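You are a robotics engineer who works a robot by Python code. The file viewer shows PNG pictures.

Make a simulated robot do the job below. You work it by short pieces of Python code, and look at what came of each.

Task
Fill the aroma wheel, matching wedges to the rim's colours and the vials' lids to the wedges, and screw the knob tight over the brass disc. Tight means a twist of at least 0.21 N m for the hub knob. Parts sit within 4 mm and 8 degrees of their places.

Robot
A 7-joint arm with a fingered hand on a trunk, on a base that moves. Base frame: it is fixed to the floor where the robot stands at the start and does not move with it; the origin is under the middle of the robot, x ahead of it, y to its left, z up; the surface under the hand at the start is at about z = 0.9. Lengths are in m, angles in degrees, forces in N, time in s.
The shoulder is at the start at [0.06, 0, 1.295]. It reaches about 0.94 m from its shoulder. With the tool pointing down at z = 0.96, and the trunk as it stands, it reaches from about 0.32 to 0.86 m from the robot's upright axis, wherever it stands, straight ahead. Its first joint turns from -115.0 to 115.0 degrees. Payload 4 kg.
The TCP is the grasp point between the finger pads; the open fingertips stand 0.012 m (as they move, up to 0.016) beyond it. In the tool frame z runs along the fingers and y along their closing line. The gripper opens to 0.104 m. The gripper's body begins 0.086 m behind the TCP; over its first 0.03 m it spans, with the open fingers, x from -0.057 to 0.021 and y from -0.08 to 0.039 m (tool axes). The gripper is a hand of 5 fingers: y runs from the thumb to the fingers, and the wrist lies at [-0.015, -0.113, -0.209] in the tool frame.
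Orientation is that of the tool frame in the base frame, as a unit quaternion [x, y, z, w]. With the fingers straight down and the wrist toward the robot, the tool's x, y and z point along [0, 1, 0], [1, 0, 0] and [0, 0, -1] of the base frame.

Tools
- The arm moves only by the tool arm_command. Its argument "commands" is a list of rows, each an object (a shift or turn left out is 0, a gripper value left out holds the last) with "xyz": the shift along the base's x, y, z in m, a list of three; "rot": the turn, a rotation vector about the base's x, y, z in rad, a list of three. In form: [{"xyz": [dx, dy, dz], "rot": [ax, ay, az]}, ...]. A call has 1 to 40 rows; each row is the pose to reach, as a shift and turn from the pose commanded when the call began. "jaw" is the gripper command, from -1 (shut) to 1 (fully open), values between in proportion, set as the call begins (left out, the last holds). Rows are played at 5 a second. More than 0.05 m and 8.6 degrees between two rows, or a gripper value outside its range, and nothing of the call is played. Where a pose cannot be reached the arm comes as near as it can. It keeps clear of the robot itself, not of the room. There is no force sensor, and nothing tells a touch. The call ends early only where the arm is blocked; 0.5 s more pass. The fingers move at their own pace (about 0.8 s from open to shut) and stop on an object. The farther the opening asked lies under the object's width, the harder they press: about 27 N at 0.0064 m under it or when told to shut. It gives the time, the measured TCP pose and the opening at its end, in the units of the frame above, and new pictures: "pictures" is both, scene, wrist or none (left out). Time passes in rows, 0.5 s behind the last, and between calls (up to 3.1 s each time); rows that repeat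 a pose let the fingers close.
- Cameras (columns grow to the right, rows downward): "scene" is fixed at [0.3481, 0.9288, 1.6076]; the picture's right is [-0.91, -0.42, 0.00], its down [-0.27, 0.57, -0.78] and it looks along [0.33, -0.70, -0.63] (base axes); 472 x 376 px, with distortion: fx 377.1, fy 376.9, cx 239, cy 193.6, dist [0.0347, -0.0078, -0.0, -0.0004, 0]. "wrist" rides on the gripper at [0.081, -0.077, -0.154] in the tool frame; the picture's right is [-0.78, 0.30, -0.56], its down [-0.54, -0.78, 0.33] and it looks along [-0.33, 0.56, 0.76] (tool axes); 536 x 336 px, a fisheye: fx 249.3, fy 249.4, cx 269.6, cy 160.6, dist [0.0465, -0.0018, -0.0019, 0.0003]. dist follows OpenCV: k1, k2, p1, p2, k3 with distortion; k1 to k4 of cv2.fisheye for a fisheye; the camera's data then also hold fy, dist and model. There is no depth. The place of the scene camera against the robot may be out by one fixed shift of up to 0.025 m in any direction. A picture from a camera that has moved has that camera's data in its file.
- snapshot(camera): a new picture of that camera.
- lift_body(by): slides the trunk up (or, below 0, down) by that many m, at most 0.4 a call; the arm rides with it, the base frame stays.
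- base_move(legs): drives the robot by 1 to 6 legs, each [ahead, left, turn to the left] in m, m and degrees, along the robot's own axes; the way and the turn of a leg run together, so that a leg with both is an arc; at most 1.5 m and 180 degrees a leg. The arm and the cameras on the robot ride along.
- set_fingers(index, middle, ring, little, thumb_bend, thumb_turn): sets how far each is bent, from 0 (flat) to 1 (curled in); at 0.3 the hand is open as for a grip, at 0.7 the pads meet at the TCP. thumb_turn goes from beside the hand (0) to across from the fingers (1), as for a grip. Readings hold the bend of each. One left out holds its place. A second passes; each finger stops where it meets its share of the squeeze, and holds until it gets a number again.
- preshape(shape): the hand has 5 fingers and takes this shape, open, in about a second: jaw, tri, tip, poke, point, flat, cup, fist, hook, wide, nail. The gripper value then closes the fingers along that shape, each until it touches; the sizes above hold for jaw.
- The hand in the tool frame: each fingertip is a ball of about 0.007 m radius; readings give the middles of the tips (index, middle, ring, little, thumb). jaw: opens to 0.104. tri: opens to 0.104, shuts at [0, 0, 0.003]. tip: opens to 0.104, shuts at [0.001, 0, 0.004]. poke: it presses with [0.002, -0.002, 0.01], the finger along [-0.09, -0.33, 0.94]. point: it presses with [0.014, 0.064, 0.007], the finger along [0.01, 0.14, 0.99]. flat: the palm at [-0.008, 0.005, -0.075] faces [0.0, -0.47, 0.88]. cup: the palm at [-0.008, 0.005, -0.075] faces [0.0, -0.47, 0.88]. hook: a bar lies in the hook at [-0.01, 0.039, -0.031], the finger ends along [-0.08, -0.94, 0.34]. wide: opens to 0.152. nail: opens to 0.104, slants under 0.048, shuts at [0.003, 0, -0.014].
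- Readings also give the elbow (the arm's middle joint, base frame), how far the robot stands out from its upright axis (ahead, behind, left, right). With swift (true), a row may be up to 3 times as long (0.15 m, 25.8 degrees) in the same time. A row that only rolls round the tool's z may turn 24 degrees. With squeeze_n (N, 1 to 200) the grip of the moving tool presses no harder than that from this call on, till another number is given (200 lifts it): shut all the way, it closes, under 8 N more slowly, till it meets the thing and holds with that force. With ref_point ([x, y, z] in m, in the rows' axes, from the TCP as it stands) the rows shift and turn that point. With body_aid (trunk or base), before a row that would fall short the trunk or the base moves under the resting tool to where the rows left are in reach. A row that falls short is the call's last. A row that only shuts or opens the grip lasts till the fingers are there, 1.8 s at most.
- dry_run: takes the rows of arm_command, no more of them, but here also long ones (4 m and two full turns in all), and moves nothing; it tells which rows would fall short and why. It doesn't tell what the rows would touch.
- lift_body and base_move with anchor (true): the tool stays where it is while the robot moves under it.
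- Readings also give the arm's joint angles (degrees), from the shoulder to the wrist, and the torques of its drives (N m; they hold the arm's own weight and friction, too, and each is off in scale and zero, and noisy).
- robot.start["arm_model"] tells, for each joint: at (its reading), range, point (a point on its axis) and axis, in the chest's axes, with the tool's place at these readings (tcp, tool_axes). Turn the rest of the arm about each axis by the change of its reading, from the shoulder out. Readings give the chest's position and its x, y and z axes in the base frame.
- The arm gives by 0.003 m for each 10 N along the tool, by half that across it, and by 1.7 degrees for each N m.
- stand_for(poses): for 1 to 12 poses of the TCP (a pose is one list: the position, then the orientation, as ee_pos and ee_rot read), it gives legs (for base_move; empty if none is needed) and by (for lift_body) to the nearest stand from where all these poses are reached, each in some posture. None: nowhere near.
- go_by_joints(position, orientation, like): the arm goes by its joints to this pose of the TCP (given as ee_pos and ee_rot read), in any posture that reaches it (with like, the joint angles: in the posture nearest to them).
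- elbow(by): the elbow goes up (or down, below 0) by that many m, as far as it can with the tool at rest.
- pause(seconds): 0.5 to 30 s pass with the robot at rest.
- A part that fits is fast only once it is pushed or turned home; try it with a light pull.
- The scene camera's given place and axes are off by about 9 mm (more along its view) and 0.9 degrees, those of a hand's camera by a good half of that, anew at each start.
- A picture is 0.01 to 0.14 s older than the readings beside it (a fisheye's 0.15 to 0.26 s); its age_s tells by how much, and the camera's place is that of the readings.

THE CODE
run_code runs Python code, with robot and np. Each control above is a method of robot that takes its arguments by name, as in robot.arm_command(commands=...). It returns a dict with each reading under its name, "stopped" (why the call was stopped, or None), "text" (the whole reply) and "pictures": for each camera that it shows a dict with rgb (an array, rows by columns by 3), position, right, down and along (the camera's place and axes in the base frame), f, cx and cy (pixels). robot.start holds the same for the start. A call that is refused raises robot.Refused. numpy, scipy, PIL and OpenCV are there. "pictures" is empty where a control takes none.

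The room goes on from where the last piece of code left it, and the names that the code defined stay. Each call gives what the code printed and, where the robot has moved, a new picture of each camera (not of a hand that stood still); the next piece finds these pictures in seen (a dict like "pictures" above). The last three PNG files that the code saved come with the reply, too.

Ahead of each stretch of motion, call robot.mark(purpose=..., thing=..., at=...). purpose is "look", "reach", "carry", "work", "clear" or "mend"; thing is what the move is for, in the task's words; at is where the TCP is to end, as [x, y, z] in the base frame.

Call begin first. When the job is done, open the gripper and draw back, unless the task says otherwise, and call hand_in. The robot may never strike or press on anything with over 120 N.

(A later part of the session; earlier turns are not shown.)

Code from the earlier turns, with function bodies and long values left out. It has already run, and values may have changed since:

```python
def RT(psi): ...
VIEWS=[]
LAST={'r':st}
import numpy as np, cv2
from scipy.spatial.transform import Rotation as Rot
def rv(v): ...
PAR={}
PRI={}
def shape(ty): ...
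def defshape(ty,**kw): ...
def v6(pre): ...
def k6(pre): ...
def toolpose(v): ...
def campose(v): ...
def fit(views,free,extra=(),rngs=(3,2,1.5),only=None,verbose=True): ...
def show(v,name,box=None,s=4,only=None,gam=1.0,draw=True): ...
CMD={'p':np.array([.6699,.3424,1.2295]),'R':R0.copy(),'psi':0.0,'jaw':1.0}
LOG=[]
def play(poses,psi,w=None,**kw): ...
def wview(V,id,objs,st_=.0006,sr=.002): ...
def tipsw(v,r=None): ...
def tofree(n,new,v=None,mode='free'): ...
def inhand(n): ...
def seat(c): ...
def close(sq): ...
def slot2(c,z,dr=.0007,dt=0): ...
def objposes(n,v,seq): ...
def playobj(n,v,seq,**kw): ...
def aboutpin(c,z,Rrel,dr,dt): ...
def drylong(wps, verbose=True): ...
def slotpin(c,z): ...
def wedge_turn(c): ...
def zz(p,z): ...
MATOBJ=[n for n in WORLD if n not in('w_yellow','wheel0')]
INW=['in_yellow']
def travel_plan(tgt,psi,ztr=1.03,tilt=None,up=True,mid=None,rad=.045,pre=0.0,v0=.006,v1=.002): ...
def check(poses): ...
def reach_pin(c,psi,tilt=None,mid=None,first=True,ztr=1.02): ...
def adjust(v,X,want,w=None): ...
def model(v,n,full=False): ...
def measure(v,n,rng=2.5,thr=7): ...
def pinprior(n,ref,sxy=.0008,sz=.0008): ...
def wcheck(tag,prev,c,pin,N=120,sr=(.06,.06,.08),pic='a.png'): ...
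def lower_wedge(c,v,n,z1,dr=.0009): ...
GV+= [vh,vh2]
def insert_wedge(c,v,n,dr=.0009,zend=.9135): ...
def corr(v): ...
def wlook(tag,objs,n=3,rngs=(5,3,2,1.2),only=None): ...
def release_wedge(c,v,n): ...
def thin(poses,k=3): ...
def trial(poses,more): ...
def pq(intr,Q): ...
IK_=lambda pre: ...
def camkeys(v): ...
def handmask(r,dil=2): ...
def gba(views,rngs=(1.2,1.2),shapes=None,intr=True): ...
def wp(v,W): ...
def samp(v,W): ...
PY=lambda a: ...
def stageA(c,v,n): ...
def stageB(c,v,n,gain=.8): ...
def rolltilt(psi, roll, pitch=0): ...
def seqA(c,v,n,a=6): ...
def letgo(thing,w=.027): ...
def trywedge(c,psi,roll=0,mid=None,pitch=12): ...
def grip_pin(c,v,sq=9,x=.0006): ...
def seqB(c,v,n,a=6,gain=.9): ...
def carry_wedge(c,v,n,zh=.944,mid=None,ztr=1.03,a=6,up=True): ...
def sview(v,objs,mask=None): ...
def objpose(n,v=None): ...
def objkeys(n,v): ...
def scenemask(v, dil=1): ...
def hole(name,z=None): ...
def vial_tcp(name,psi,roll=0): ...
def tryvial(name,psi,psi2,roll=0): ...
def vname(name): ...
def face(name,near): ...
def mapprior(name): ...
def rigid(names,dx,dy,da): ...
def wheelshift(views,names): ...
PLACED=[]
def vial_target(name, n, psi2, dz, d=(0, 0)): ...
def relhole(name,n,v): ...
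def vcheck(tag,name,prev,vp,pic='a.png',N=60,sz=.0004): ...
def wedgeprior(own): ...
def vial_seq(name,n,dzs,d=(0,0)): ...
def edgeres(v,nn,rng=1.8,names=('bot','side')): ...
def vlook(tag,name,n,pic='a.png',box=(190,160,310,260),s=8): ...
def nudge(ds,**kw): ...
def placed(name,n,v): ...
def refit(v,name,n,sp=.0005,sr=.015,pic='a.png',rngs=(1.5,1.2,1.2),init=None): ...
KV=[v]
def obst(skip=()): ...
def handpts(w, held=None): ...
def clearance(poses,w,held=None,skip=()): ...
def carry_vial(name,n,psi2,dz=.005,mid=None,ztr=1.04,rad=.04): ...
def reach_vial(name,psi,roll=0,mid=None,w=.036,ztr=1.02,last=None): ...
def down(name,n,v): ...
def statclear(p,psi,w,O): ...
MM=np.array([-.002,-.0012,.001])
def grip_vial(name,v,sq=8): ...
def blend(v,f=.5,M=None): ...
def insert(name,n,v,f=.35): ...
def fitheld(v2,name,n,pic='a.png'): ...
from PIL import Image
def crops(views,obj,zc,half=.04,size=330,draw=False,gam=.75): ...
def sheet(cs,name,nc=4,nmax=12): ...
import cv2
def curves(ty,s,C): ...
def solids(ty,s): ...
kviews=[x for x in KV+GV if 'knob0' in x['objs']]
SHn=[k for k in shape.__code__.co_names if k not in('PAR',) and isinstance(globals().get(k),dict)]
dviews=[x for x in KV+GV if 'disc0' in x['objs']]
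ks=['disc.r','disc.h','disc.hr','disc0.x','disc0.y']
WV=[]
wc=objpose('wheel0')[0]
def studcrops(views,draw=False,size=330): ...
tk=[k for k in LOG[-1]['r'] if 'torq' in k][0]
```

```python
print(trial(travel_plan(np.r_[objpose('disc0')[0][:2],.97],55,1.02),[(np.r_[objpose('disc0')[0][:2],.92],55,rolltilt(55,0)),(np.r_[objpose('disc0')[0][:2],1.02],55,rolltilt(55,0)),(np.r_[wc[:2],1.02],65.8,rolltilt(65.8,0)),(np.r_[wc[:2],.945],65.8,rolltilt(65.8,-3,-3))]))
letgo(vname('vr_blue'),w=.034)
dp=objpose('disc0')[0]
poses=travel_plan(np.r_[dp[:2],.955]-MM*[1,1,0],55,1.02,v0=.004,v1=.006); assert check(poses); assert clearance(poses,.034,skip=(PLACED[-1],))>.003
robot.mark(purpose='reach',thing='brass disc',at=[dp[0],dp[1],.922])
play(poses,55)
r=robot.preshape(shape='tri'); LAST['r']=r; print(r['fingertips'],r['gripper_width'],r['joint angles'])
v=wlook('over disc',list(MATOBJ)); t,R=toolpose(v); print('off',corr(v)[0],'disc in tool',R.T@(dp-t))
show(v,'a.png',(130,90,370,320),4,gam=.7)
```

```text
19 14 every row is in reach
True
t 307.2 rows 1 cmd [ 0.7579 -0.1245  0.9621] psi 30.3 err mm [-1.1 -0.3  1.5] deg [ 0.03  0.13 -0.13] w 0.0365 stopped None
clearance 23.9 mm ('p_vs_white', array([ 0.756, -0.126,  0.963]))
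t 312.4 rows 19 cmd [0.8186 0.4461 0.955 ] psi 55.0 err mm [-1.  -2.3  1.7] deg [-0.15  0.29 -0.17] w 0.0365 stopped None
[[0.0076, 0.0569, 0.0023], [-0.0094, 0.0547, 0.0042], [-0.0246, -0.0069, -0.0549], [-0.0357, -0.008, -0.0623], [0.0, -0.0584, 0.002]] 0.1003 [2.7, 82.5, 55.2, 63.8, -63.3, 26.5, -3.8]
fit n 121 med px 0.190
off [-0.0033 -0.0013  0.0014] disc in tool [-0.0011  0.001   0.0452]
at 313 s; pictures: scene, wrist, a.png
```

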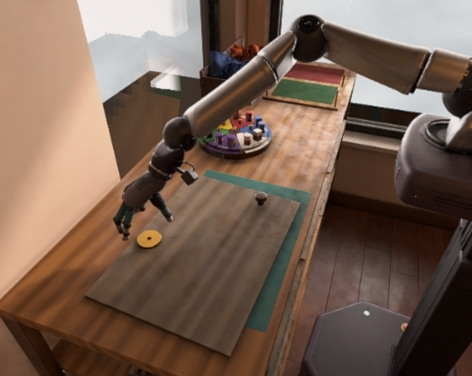

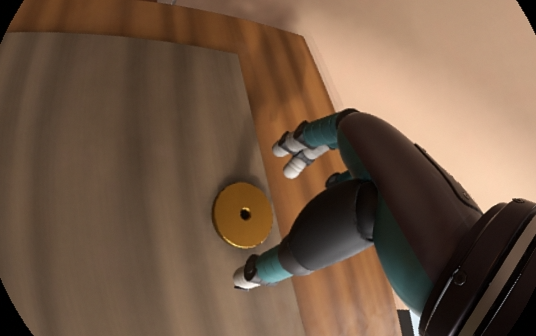

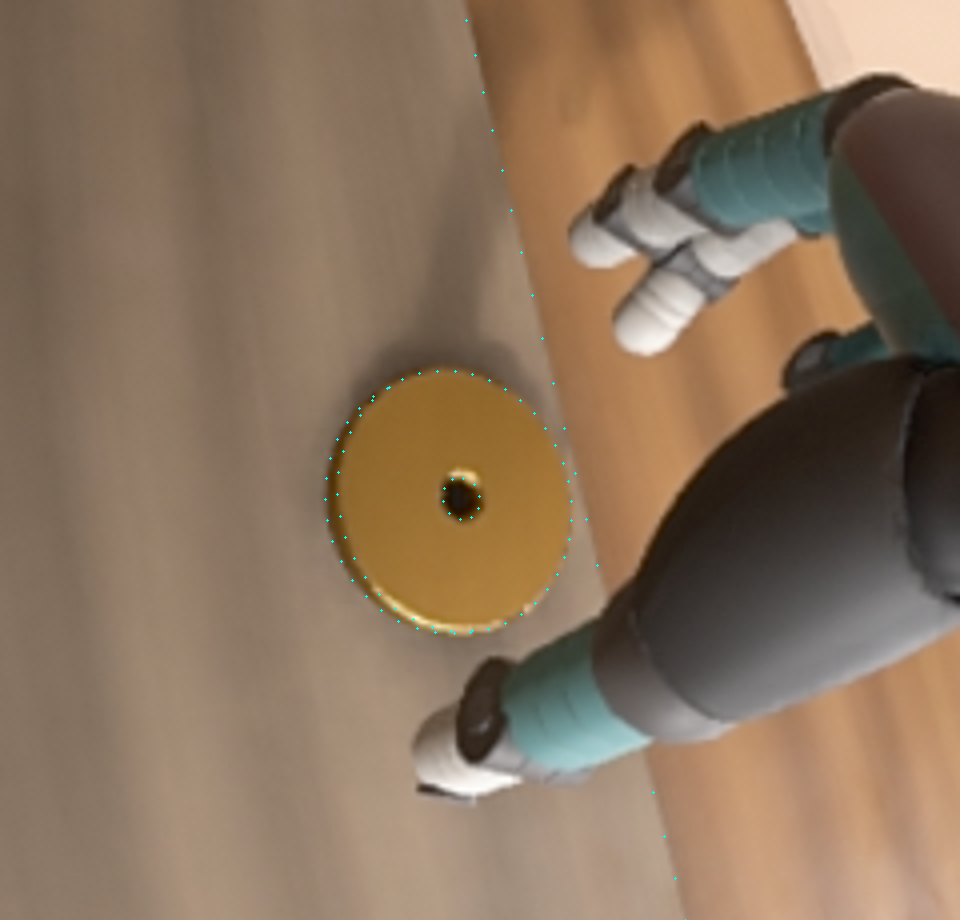

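```python
b=blend(v,.5,MM); off,dR=corr(b); tp=np.r_[dp[:2],.9243]-off+RT(55)@[0,.0005,0]
p0=CMD['p']; poses=[(p0+(tp-p0)*[min(1,2*f),min(1,2*f),f],CMD['R']) for f in(.2,.55,.82,.95,1)]
r=play(poses,55,w=.068); print(r['fingertips'])
v=wlook('at disc',list(MATOBJ)); t,R=toolpose(v); print('off',corr(v)[0],'disc in tool',R.T@(dp-t),'tips z',tipsw(v)[[0,1,4],2]-dp[2],r['joint torques'])
show(v,'a.png',(170,110,350,290),5,gam=.7)
```

```text
t 314.7 rows 5 cmd [0.8195 0.4466 0.9231] psi 55.0 err mm [-2.6 -1.6  1.1] deg [-0.15  0.29 -0.17] w 0.0698 stopped None
[[0.0094, 0.0421, 0.0041], [-0.0086, 0.042, 0.0041], [-0.0246, -0.0069, -0.0549], [-0.0357, -0.0082, -0.061], [-0.0001, -0.0418, 0.0027]]
fit n 95 med px 0.270
off [-0.0018 -0.0011  0.0019] disc in tool [ 0.0005 -0.001   0.0139] tips z [0.0096 0.0095 0.0113] [0.63, -24.28, 6.22, -3.25, -0.08, -1.11, 0.06]
at 315 s; pictures: scene, wrist, a.png
```

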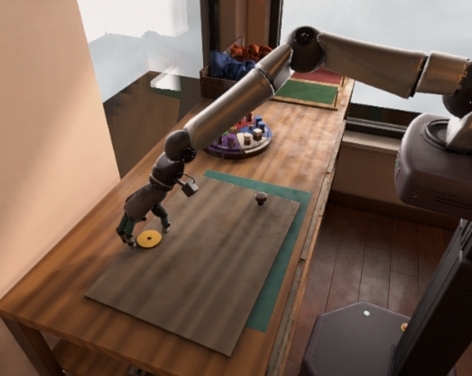

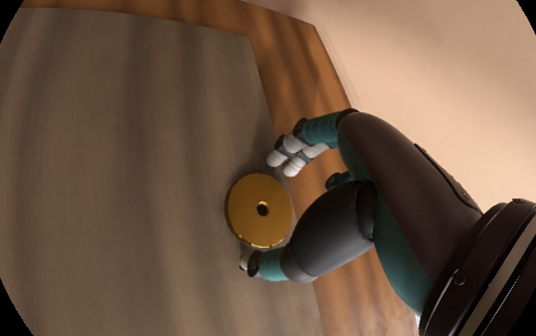

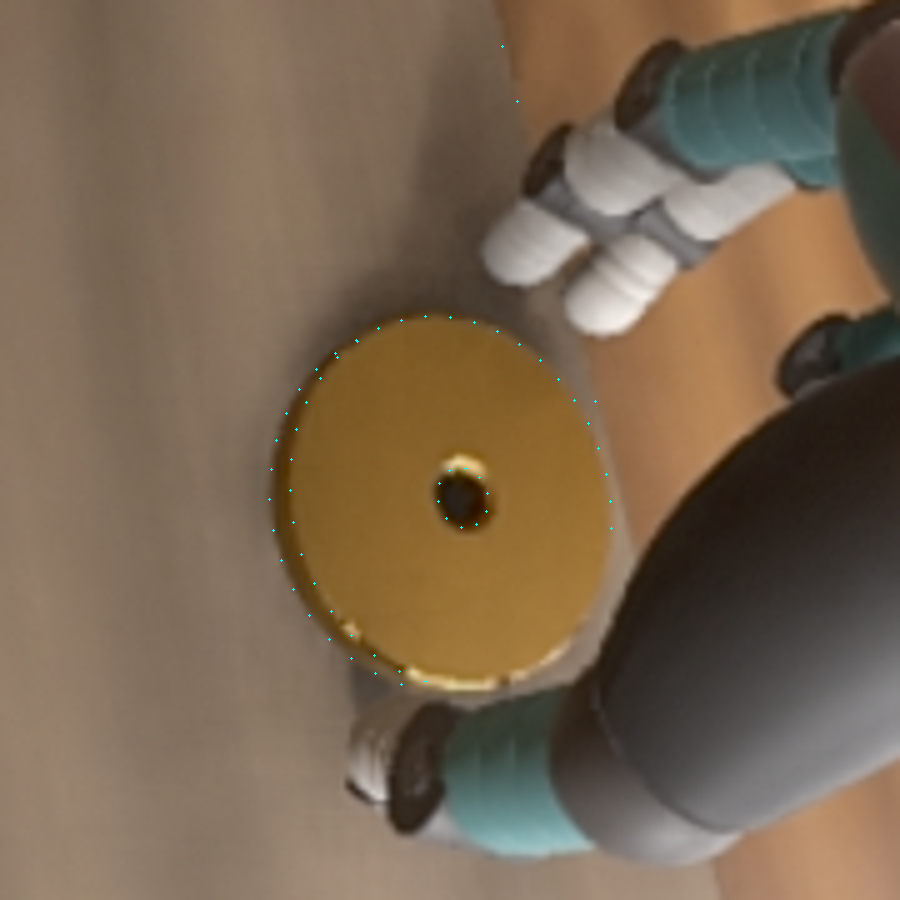

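```python
yd=CMD['R'][:,1]; a=np.cross(yd,[0,0,1.]); a/=np.linalg.norm(a); R1=rv(a*np.radians(1.15))@CMD['R']
p0=CMD['p']; d=CMD['R']@[.0002,-.0004,0]
r=play([(p0+d+[0,0,-.0028],R1),(p0+d+[0,0,-.0038],R1)],55); print(r['fingertips'],r['joint torques'])
r=close(12); print(r['fingertips'][1],r['joint torques'])
v=wlook('grip disc',['mat0','knob0','disc0'],only=['mat0']); print('off',corr(v)[0],'tips z',tipsw(v)[[0,1,4],2]-dp[2])
show(v,'a.png',(170,110,350,290),5,gam=.7)
```

```text
t 315.4 rows 2 cmd [0.8191 0.4463 0.9193] psi 55.0 err mm [-1.1 -0.5  2.1] deg [-0.39  0.13 -0.17] w 0.07 stopped None
[[0.0094, 0.0421, 0.0041], [-0.0086, 0.042, 0.0041], [-0.0246, -0.0069, -0.0549], [-0.0357, -0.0082, -0.061], [0.0003, -0.043, 0.0025]] [-0.45, -23.68, 6.46, -3.6, 0.07, -0.89, -0.06]
t 317.3 rows 1 cmd [0.8191 0.4463 0.9193] psi 55.0 err mm [-2.2 -1.   1.3] deg [-0.39  0.13 -0.17] w 0.0486 stopped None
[0.0083, 0.03, 0.0046] [0.0003, -0.0354, 0.0028]
[-0.009, 0.0295, 0.0035] [-0.13, -23.45, 5.97, -3.4, -0.01, -0.74, -0.01]
fit n 39 med px 0.159
off [-0.0024 -0.0009  0.0016] tips z [0.0055 0.0066 0.0064]
at 317 s; pictures: scene, wrist, a.png
```

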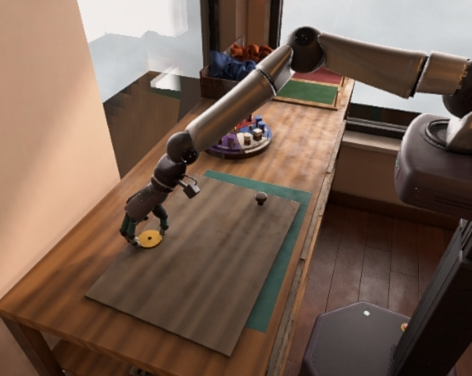

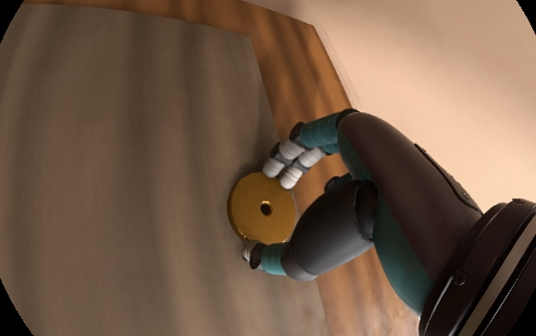

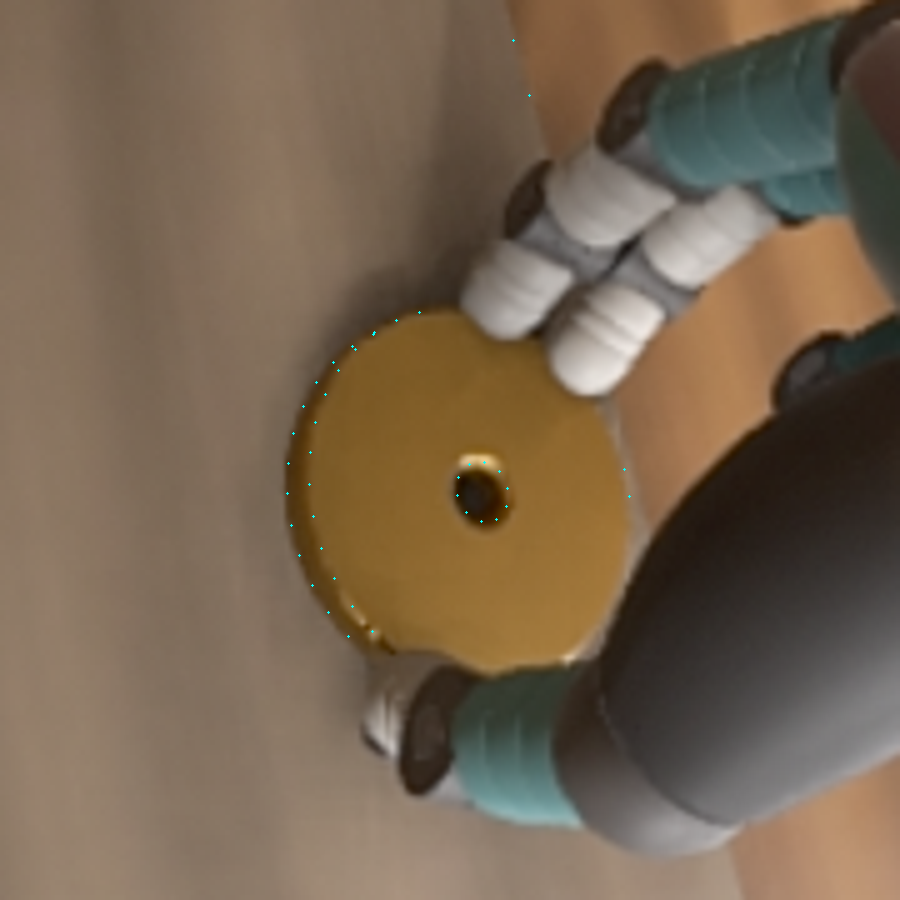

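```python
fit([v],k6('T'+v['id']),rngs=(2,1.5,1.2)); t,R=toolpose(v); print('off',corr(v)[0],'disc foot in tool',R.T@(dp-t),'tips',tipsw(v)[[0,1,4]]-dp,np.linalg.norm((tipsw(v)[[0,1,4]]-dp)[:,:2],axis=1))
def drawballs(v,name,box,s,rad=.007,tips=None,extra=None):
    im=np.array(Image.fromarray((255*(np.clip(v['img'],0,255)/255)**.7).astype(np.uint8)).transform(((box[2]-box[0])*s,(box[3]-box[1])*s),Image.EXTENT,box,Image.BICUBIC))
    C_,RC=campose(v); T=tipsw(v)[[0,1,4]] if tips is None else tips
    def dot(W,col):
        for q in wp(v,W):
            x,y=((q+.5-box[:2])*s).round().astype(int)
            if 0<=x<im.shape[1]-1 and 0<=y<im.shape[0]-1: im[y:y+2,x:x+2]=col
    for c in T:
        d=(c-C_)/np.linalg.norm(c-C_); e1=np.cross(d,[0,0,1.]); e1/=np.linalg.norm(e1); e2=np.cross(d,e1); th=np.linspace(0,2*np.pi,40)
        dot(c+rad*(np.cos(th)[:,None]*e1+np.sin(th)[:,None]*e2),(255,0,0))
    if extra is not None: dot(extra,(0,255,255))
    Image.fromarray(im).save(name)
th=np.linspace(0,2*np.pi,120); ring=lambda c,r,z:np.c_[c[0]+r*np.cos(th),c[1]+r*np.sin(th),z+0*th]
drawballs(v,'a.png',np.array([215,140,325,280]),8,extra=np.r_[ring(dp,.0289,dp[2]+.007),ring(dp,.0289,dp[2])])
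```

```text
fit n 77 med px 0.228
off [-0.0017 -0.0007  0.0016] disc foot in tool [ 0.0002 -0.0012  0.0097] tips [[ 0.0113  0.0301  0.0055]
 [ 0.0252  0.0197  0.0066]
 [-0.0198 -0.028   0.0064]] [0.0322 0.032  0.0343]
at 317 s; pictures: a.png
```

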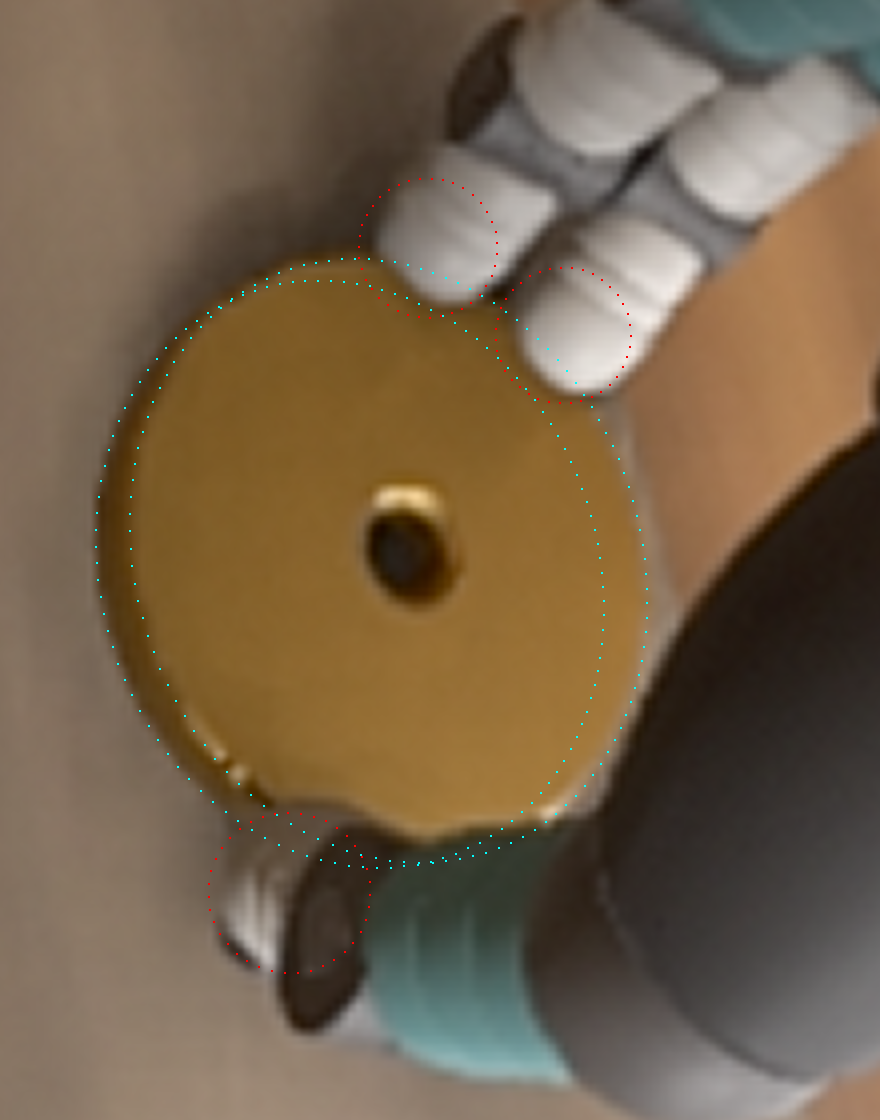

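```python
vg=v; tofree('disc0','hd',v,'hand'); print(inhand('hd'))
robot.mark(purpose='carry',thing='brass disc',at=[wc[0],wc[1],.9445])
r=nudge([(0,0,3),(0,0,9),(0,0,12)]); print(np.array(r['fingertips'])[[0,1,4]])
v=wlook('lift disc',['mat0','knob0','hd'],only=['mat0','knob0']); edgeres(v,'hd')
show(v,'a.png',(170,110,350,290),5,gam=.7)
```

```text
(array([ 0.0002, -0.0012,  0.0097]), array([[-0.8173,  0.5762, -0.0008],
       [ 0.5762,  0.8172,  0.0131],
       [ 0.0082,  0.0102, -0.9999]]))
t 318.5 rows 3 cmd [0.8191 0.4463 0.9313] psi 55.0 err mm [-1.2 -2.3  1.2] deg [-0.39  0.13 -0.17] w 0.029 stopped None
[[ 0.0082  0.0195  0.0029]
 [-0.0089  0.02    0.0035]
 [ 0.0001 -0.0202  0.002 ]]
fit n 42 med px 0.242
bot-4:-1.4(1) bot3:0.1(4) bot4:0.2(3) hole3:0.8(1) top-2:0.4(1) top3:-0.6(3)
at 319 s; pictures: scene, wrist, a.png
```

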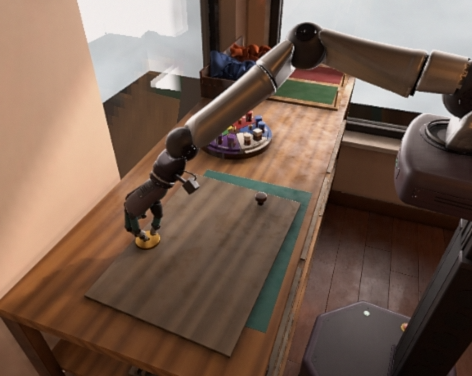

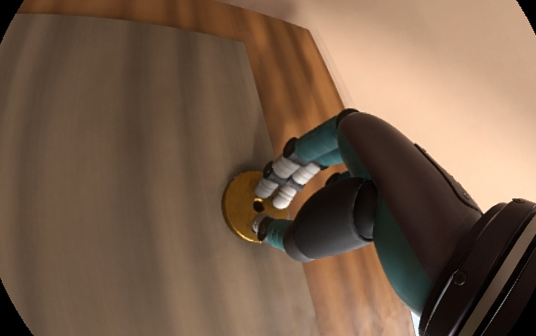

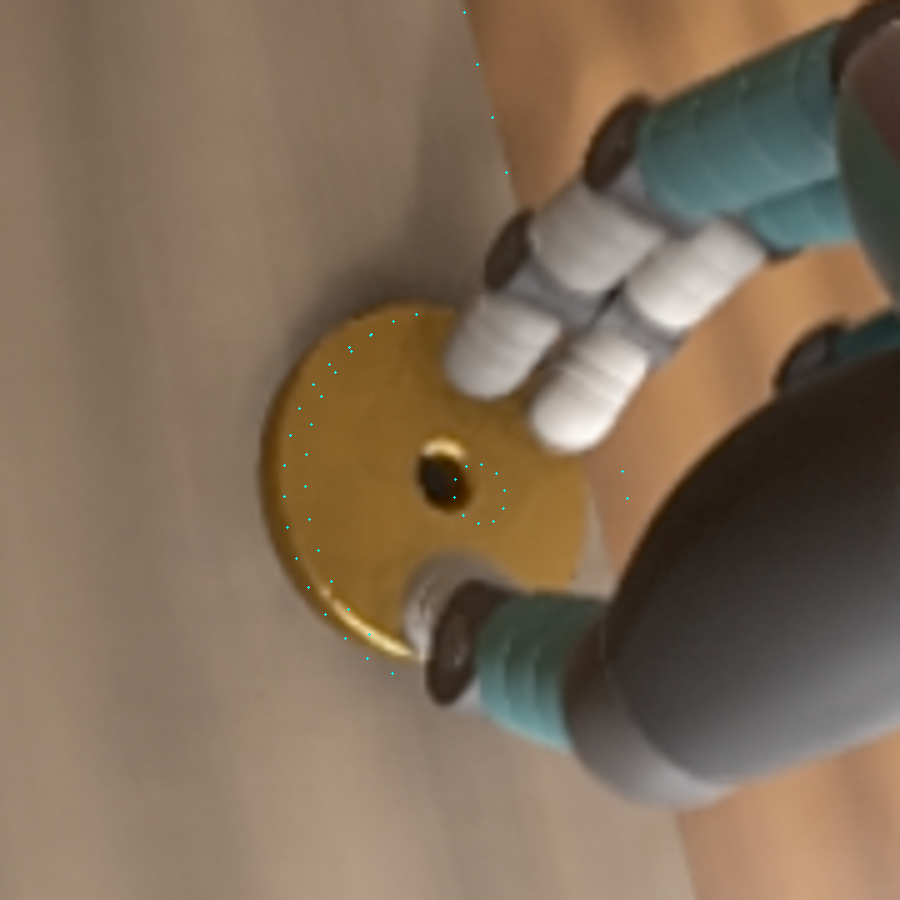

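```python
v['objs']=['mat0','knob0','disc0']; old=(PAR['disc0.x'],PAR['disc0.y'])
fit([v],['disc0.x','disc0.y'],only=['disc0'],rngs=(4,3,2,1.5,1.2)); dp=objpose('disc0')[0]; print('disc moved',(dp[:2]-old)*1e3,'off',corr(v)[0]); edgeres(v,'disc0')
drawballs(v,'a.png',np.array([215,150,325,270]),9,rad=.006,extra=np.r_[ring(dp,.0289,dp[2]+.007),ring(dp,.0289,dp[2])])
print(tipsw(v)[[0,1,4]]-dp, v6('he'))
S=v['V']['s']; sv=sview(v,['mat0','disc0','wheel0']); 
def drawscene(sv,v,name,box,s,rad=.006):
    vv=dict(sv); T=tipsw(v)[[0,1,4]]; drawballs(sv,name,np.array(box),s,rad=rad,tips=T,extra=np.r_[ring(dp,.0289,dp[2]+.007)][::3])
drawscene(sv,v,'b.png',(115,200,185,260),14)
```

```text
fit n 47 med px 0.235
disc moved [1.4837 3.1232] off [-0.0022 -0.0019  0.0013]
bot-4:-0.1(2) bot-3:-0.5(5) bot2:0.6(1) bot3:0.3(5) bot4:-0.1(3) hole-4:-0.6(1) hole-3:0.0(1) hole-2:0.1(1) hole-1:0.3(1) hole0:-0.5(2) hole1:-1.0(1) hole2:-0.3(1) hole3:-0.2(1) hole4:-0.1(1) top-4:0.2(2) top-3:-0.3(5) top-2:-0.2(2) top0:0.3(4) top1:0.2(1) top3:-0.2(5) top4:0.1(3)
[[ 0.0034  0.0171  0.0188]
 [ 0.0176  0.0077  0.0182]
 [-0.0129 -0.02    0.0192]] [-0.0018  0.0021  0.0031 -0.003   0.0037  0.0038]
at 319 s; pictures: a.png, b.png
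```

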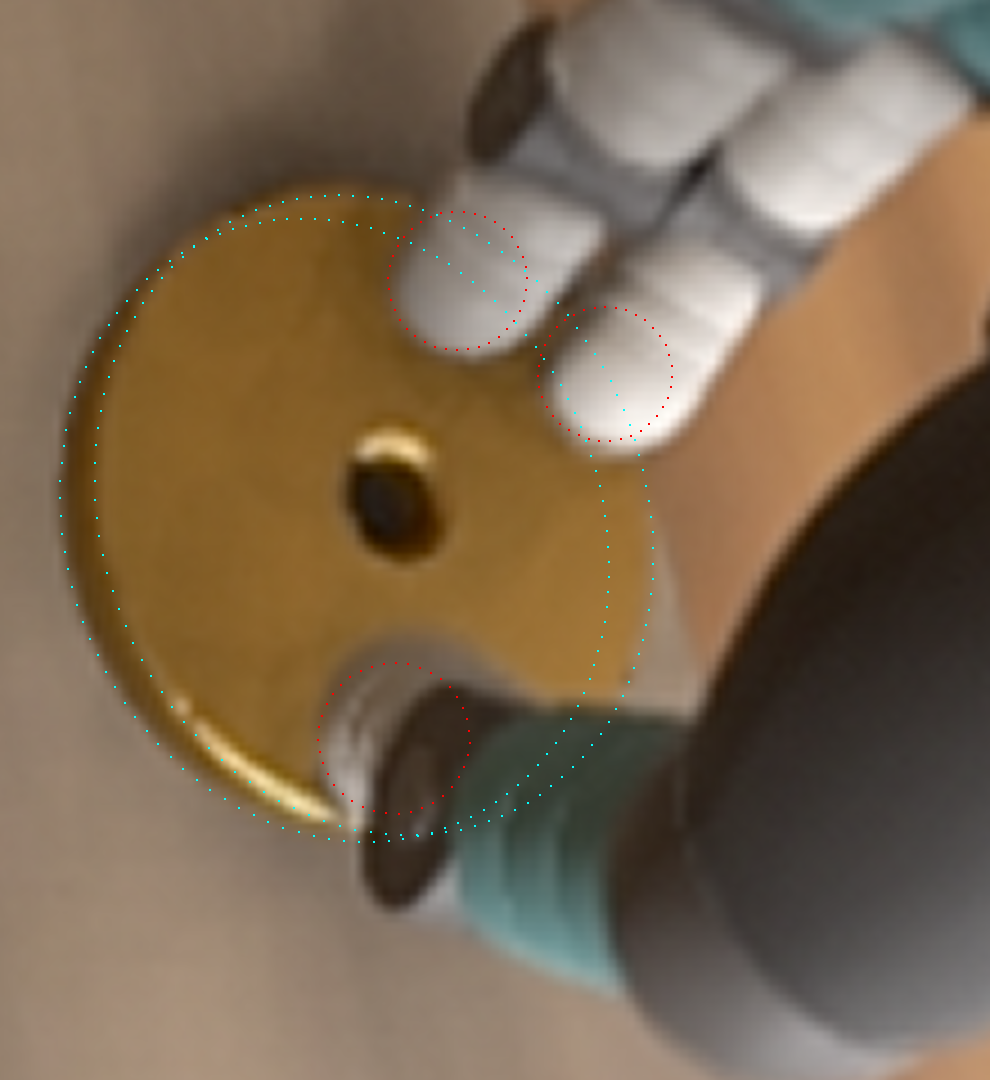

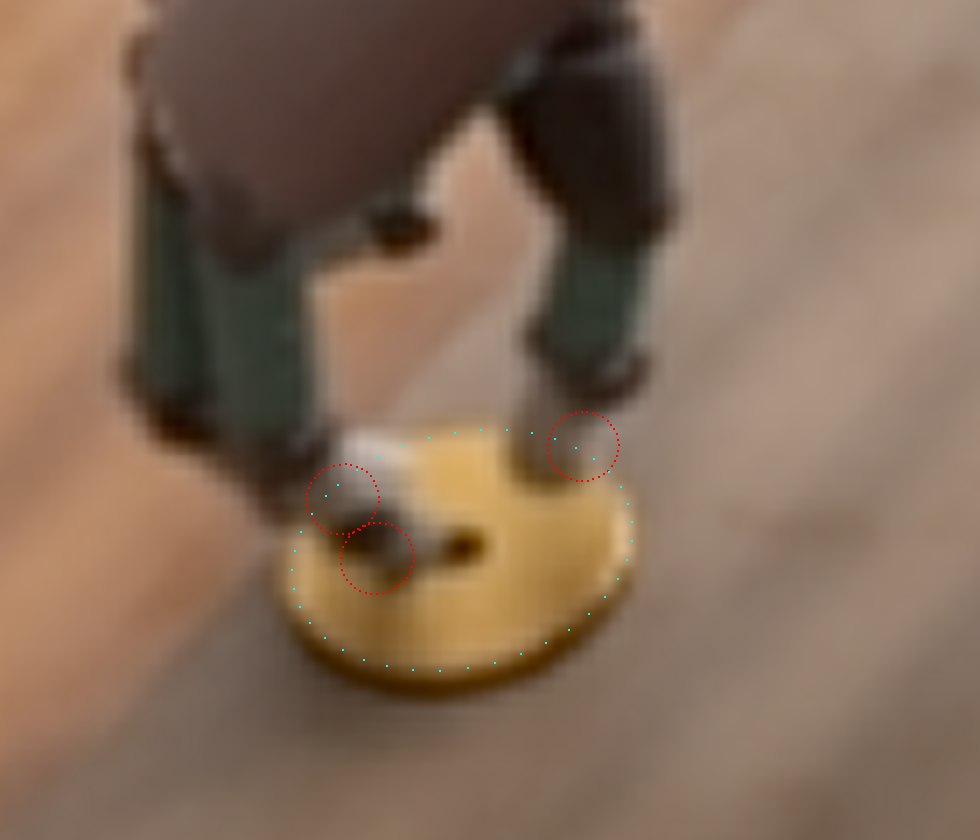

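```python
robot.mark(purpose='mend',thing='brass disc',at=[dp[0],dp[1],.918])
off=np.array([-.002,-.0012,0]); tp=np.r_[dp[:2],.9160]-off+RT(55)@[0,.0003,0]; p0=CMD['p']; R=CMD['R']
poses=[(p0+(tp-p0)*[.4,.4,0],R),(p0+(tp-p0)*[.8,.8,0],R),(p0+(tp-p0)*[1,1,0.02],R),(p0+(tp-p0)*[1,1,.15],R),(p0+(tp-p0)*[1,1,.6],R),(p0+(tp-p0)*[1,1,.9],R),(tp,R)]
r=play(poses,55,w=.068); print(np.array(r['fingertips'])[[0,1,4]],r['joint torques'])
v=wlook('at disc 2',list(MATOBJ)); t,R=toolpose(v); print('off',corr(v)[0],'disc in tool',R.T@(dp-t),'tips z',tipsw(v)[[0,1,4],2]-dp[2])
drawballs(v,'a.png',np.array([205,130,325,290]),7,rad=.006,extra=np.r_[ring(dp,.0289,dp[2]+.007),ring(dp,.0289,dp[2])])
```

```text
t 320.9 rows 7 cmd [0.8203 0.4495 0.916 ] psi 55.0 err mm [-1.7 -2.7  3.1] deg [-0.28  0.09 -0.17] w 0.0679 stopped None
[[ 0.0089  0.0419  0.0036]
 [-0.0091  0.0414  0.0035]
 [ 0.     -0.0438  0.003 ]] [-0.42, -21.99, 4.92, -3.25, -0.14, -0.74, 0.03]
fit n 93 med px 0.341
off [-0.0021 -0.0019  0.0052] disc in tool [0.0002 0.0002 0.01  ] tips z [0.0072 0.0072 0.0063]
at 321 s; pictures: scene, wrist, a.png
```

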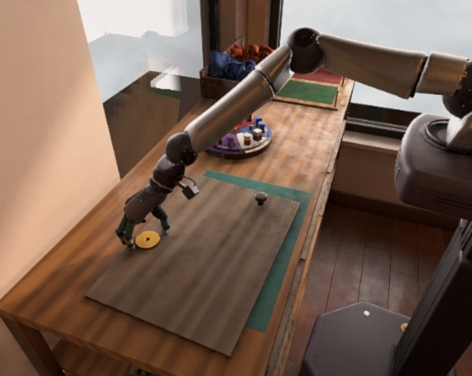

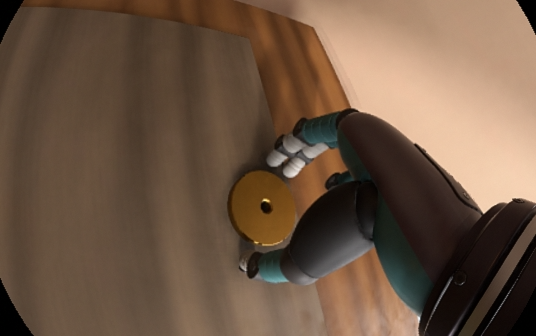

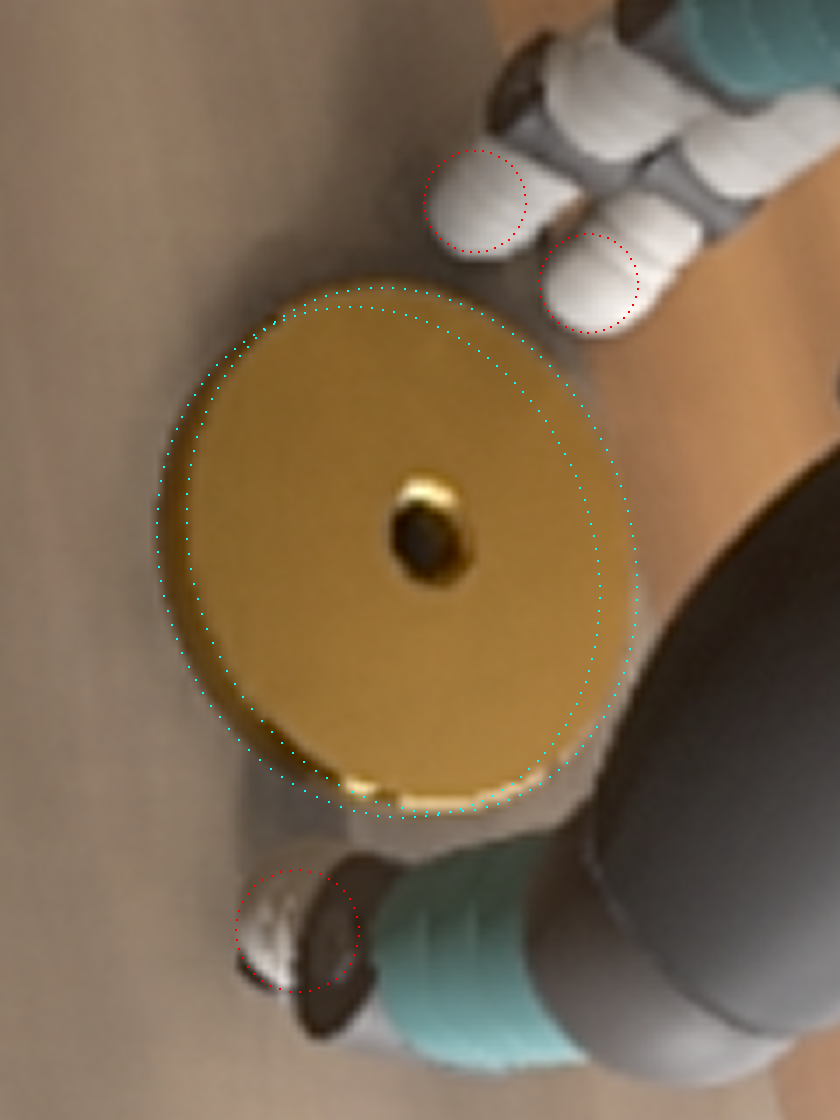

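```python
v=wlook('at disc 3',list(MATOBJ),n=4); print(v['r']['ee_pos'],v['r']['joint torques'],np.array(v['r']['fingertips'])[[0,1,4]])
fit([v],k6('T'+v['id'])+['disc0.x','disc0.y'],rngs=(2,1.5,1.2)); dp=objpose('disc0')[0]
t,R=toolpose(v); print('true',t,'off',corr(v)[0],'disc in tool',R.T@(dp-t),'tips z',tipsw(v)[[0,1,4],2]-dp[2],dp)
print('before',toolpose(vg)[0],vg['r']['ee_pos'])
show(v,'a.png',(0,0,400,336),3,gam=.7)
```

```text
fit n 90 med px 0.335
[0.8186, 0.4468, 0.9191] [-0.42, -21.99, 4.92, -3.25, -0.14, -0.74, 0.03] [[ 0.0089  0.0419  0.0036]
 [-0.0091  0.0414  0.0035]
 [ 0.     -0.0438  0.003 ]]
fit n 93 med px 0.297
true [0.8183 0.4486 0.9209] off [-0.002  -0.0008  0.0049] disc in tool [0.0005 0.0002 0.0097] tips z [0.0068 0.0069 0.006 ] [0.8181 0.4492 0.9112]
before [0.8174 0.4457 0.9209] [0.8169, 0.4453, 0.9206]
at 321 s; pictures: a.png
```

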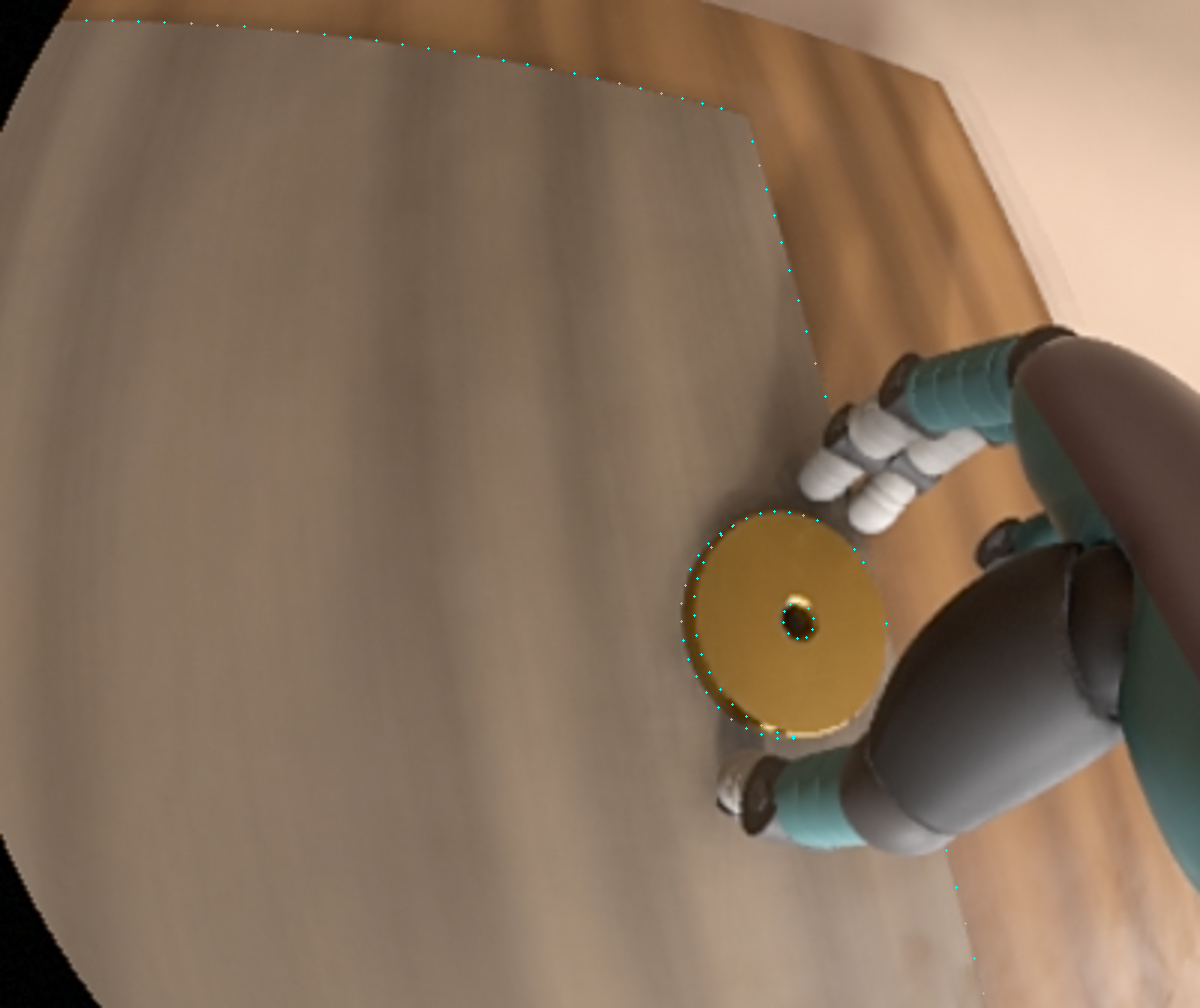

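```python
yd=CMD['R'][:,1]; a=np.cross(yd,[0,0,1.]); a/=np.linalg.norm(a); R1=rv(a*np.radians(-2.0))@CMD['R']
p0=CMD['p']
r=play([(p0+[0,0,-.001],R1),(p0+[0,0,-.0015],R1)],55); print(np.array(r['fingertips'])[[0,1,4]],r['joint torques'])
v=wlook('at disc 4',list(MATOBJ),n=4)
t,R=toolpose(v); print('true',t,'off',corr(v)[0],np.degrees(Rot.from_matrix(corr(v)[1]).as_rotvec()),'disc in tool',R.T@(dp-t),'tips z',tipsw(v)[[0,1,4],2]-dp[2])
drawballs(v,'a.png',np.array([205,130,325,290]),7,rad=.006,extra=np.r_[ring(dp,.0289,dp[2]+.007),ring(dp,.0289,dp[2])])
sv=sview(v,['mat0','disc0']); drawscene(sv,v,'b.png',(115,205,180,260),15)
```

```text
t 321.7 rows 2 cmd [0.8203 0.4495 0.9145] psi 55.0 err mm [-1.7 -0.6  4. ] deg [ 0.48 -0.42 -0.02] w 0.0675 stopped None
[[ 0.0089  0.0419  0.0036]
 [-0.0086  0.0408  0.0032]
 [ 0.     -0.0438  0.003 ]] [0.7, -19.96, 3.5, -2.57, -0.29, 0.11, -0.03]
fit n 92 med px 0.206
true [0.8184 0.449  0.92  ] off [-0.0018 -0.0004  0.0055] [ 0.4776 -0.366  -0.0698] disc in tool [ 0.0004 -0.      0.0088] tips z [0.005  0.0054 0.006 ]
at 322 s; pictures: scene, wrist, a.png, b.png
```

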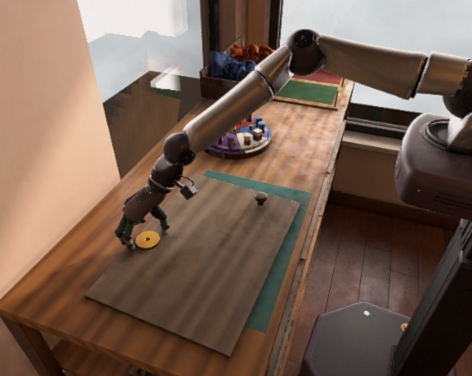

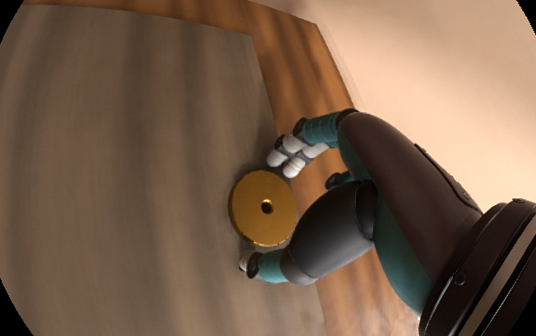

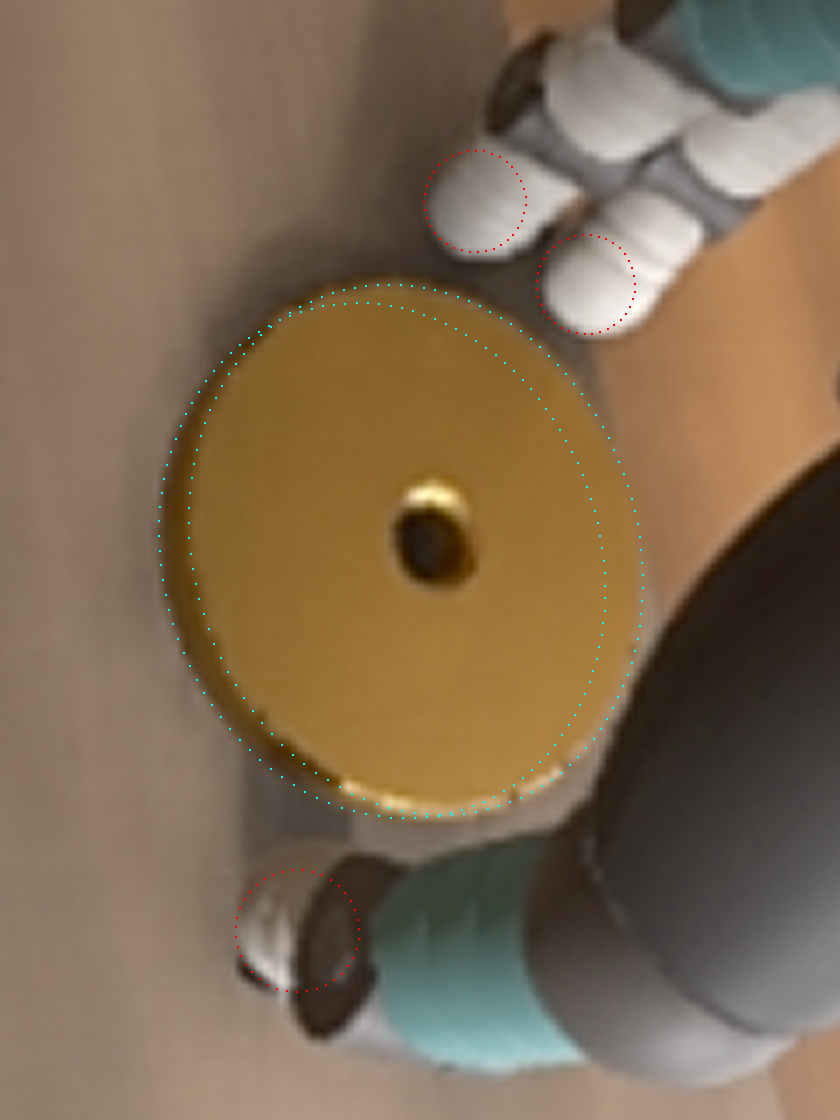

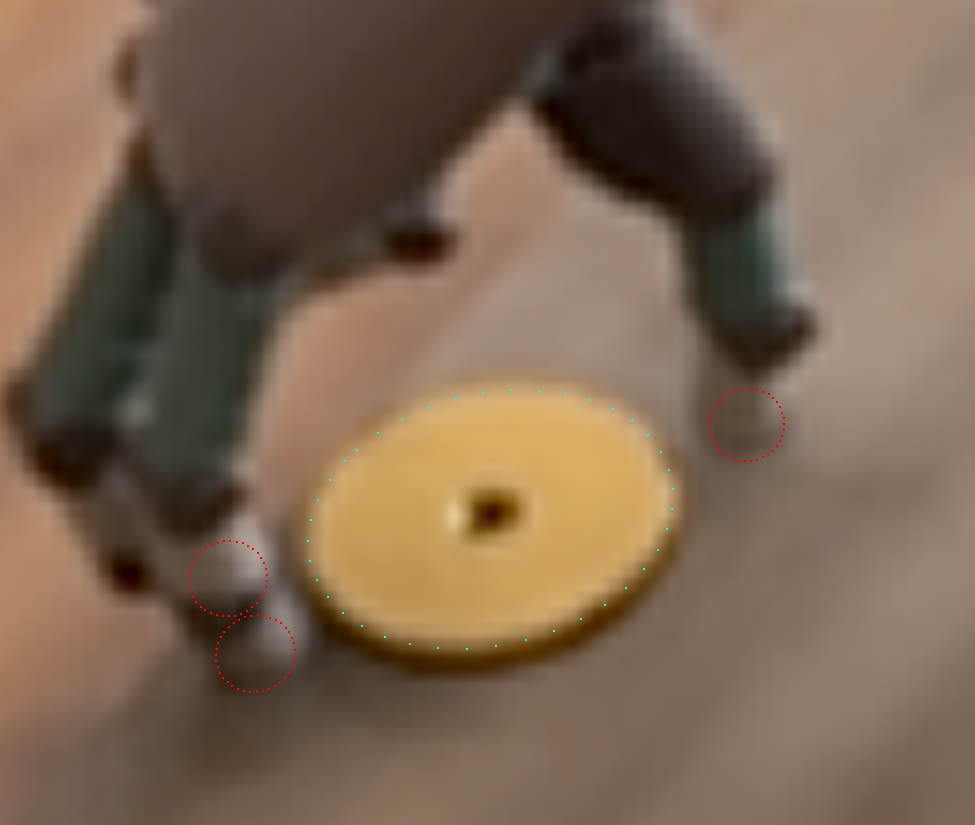

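```python
r=close(7); print(r['fingertips'][1],r['joint torques'])
v=wlook('grip disc 2',['mat0','knob0','disc0'],only=['mat0'],n=4)
fit([v],k6('T'+v['id'])+['disc0.x','disc0.y'],rngs=(4,3,2,1.5,1.2)); d0=dp; dp=objpose('disc0')[0]
t,R=toolpose(v); print('moved',dp-d0,'true',t,'off',corr(v)[0],'disc in tool',R.T@(dp-t),'tips z',tipsw(v)[[0,1,4],2]-dp[2],'radial',np.linalg.norm((tipsw(v)[[0,1,4]]-dp)[:,:2],axis=1))
drawballs(v,'a.png',np.array([215,140,325,280]),8,rad=.006,extra=np.r_[ring(dp,.0289,dp[2]+.007),ring(dp,.0289,dp[2])])
```

```text
t 324.2 rows 1 cmd [0.8203 0.4495 0.9145] psi 55.0 err mm [-0.7 -1.3  5.5] deg [ 0.55 -0.2  -0.17] w 0.0524 stopped None
time: 324.2
ee_pos: [0.8196, 0.4482, 0.92]
ee_rot: [0.302, 0.953, -0.002, -0.002]
gripper_width: 0.0524
shape: tri
bend: [0.48, 0.49, 1.0, 1.0, 0.51, 1.0]
fingertips: [[0.0086, 0.035, 0.0041], [-0.0081, 0.035, 0.0036], [-0.025, -0.0068, -0.063], [-0.0361, -0.0077, -0.0675], [-0.0004, -0.0321, 0.0031]]
joint angles: [0.7, 86.8, 54.0, 59.4, -62.3, 24.7, -6.5]
joint torques: [1.18, -19.11, 2.99, -2.25, -0.26, 0.75, -0.21]
elbow: [0.5752, 0.1072, 1.299]
joints allow a turn about the tool's z of: [0.0, -50.0]
trunk travel left (down, up): [-0.859, 0.131]
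robot x, y, heading: [0.1662, 0.1099, 0.3]
stands out: [0.719, 0.276, 0.395, 0.276]
chest position: [0.1672, 0.1111, 1.2798]
chest axes: [[1.0, 0.0001, -0.0017], [-0.0001, 1.0, -0.0011], [0.0017, 0.0011, 1.0]]
[0.0086, 0.035, 0.0041] [-0.0004, -0.0321, 0.0031]
[-0.0081, 0.035, 0.0036] [1.18, -19.11, 2.99, -2.25, -0.26, 0.75, -0.21]
fit n 39 med px 0.150
fit n 77 med px 0.171
moved [0.0021 0.0026 0.    ] true [0.819  0.4496 0.9205] off [-0.0013  0.0001  0.006 ] disc in tool [0.0003 0.0026 0.0094] tips z [0.0052 0.0056 0.0064] radial [0.0335 0.0335 0.0347]
at 324 s; pictures: scene, wrist, a.png
```

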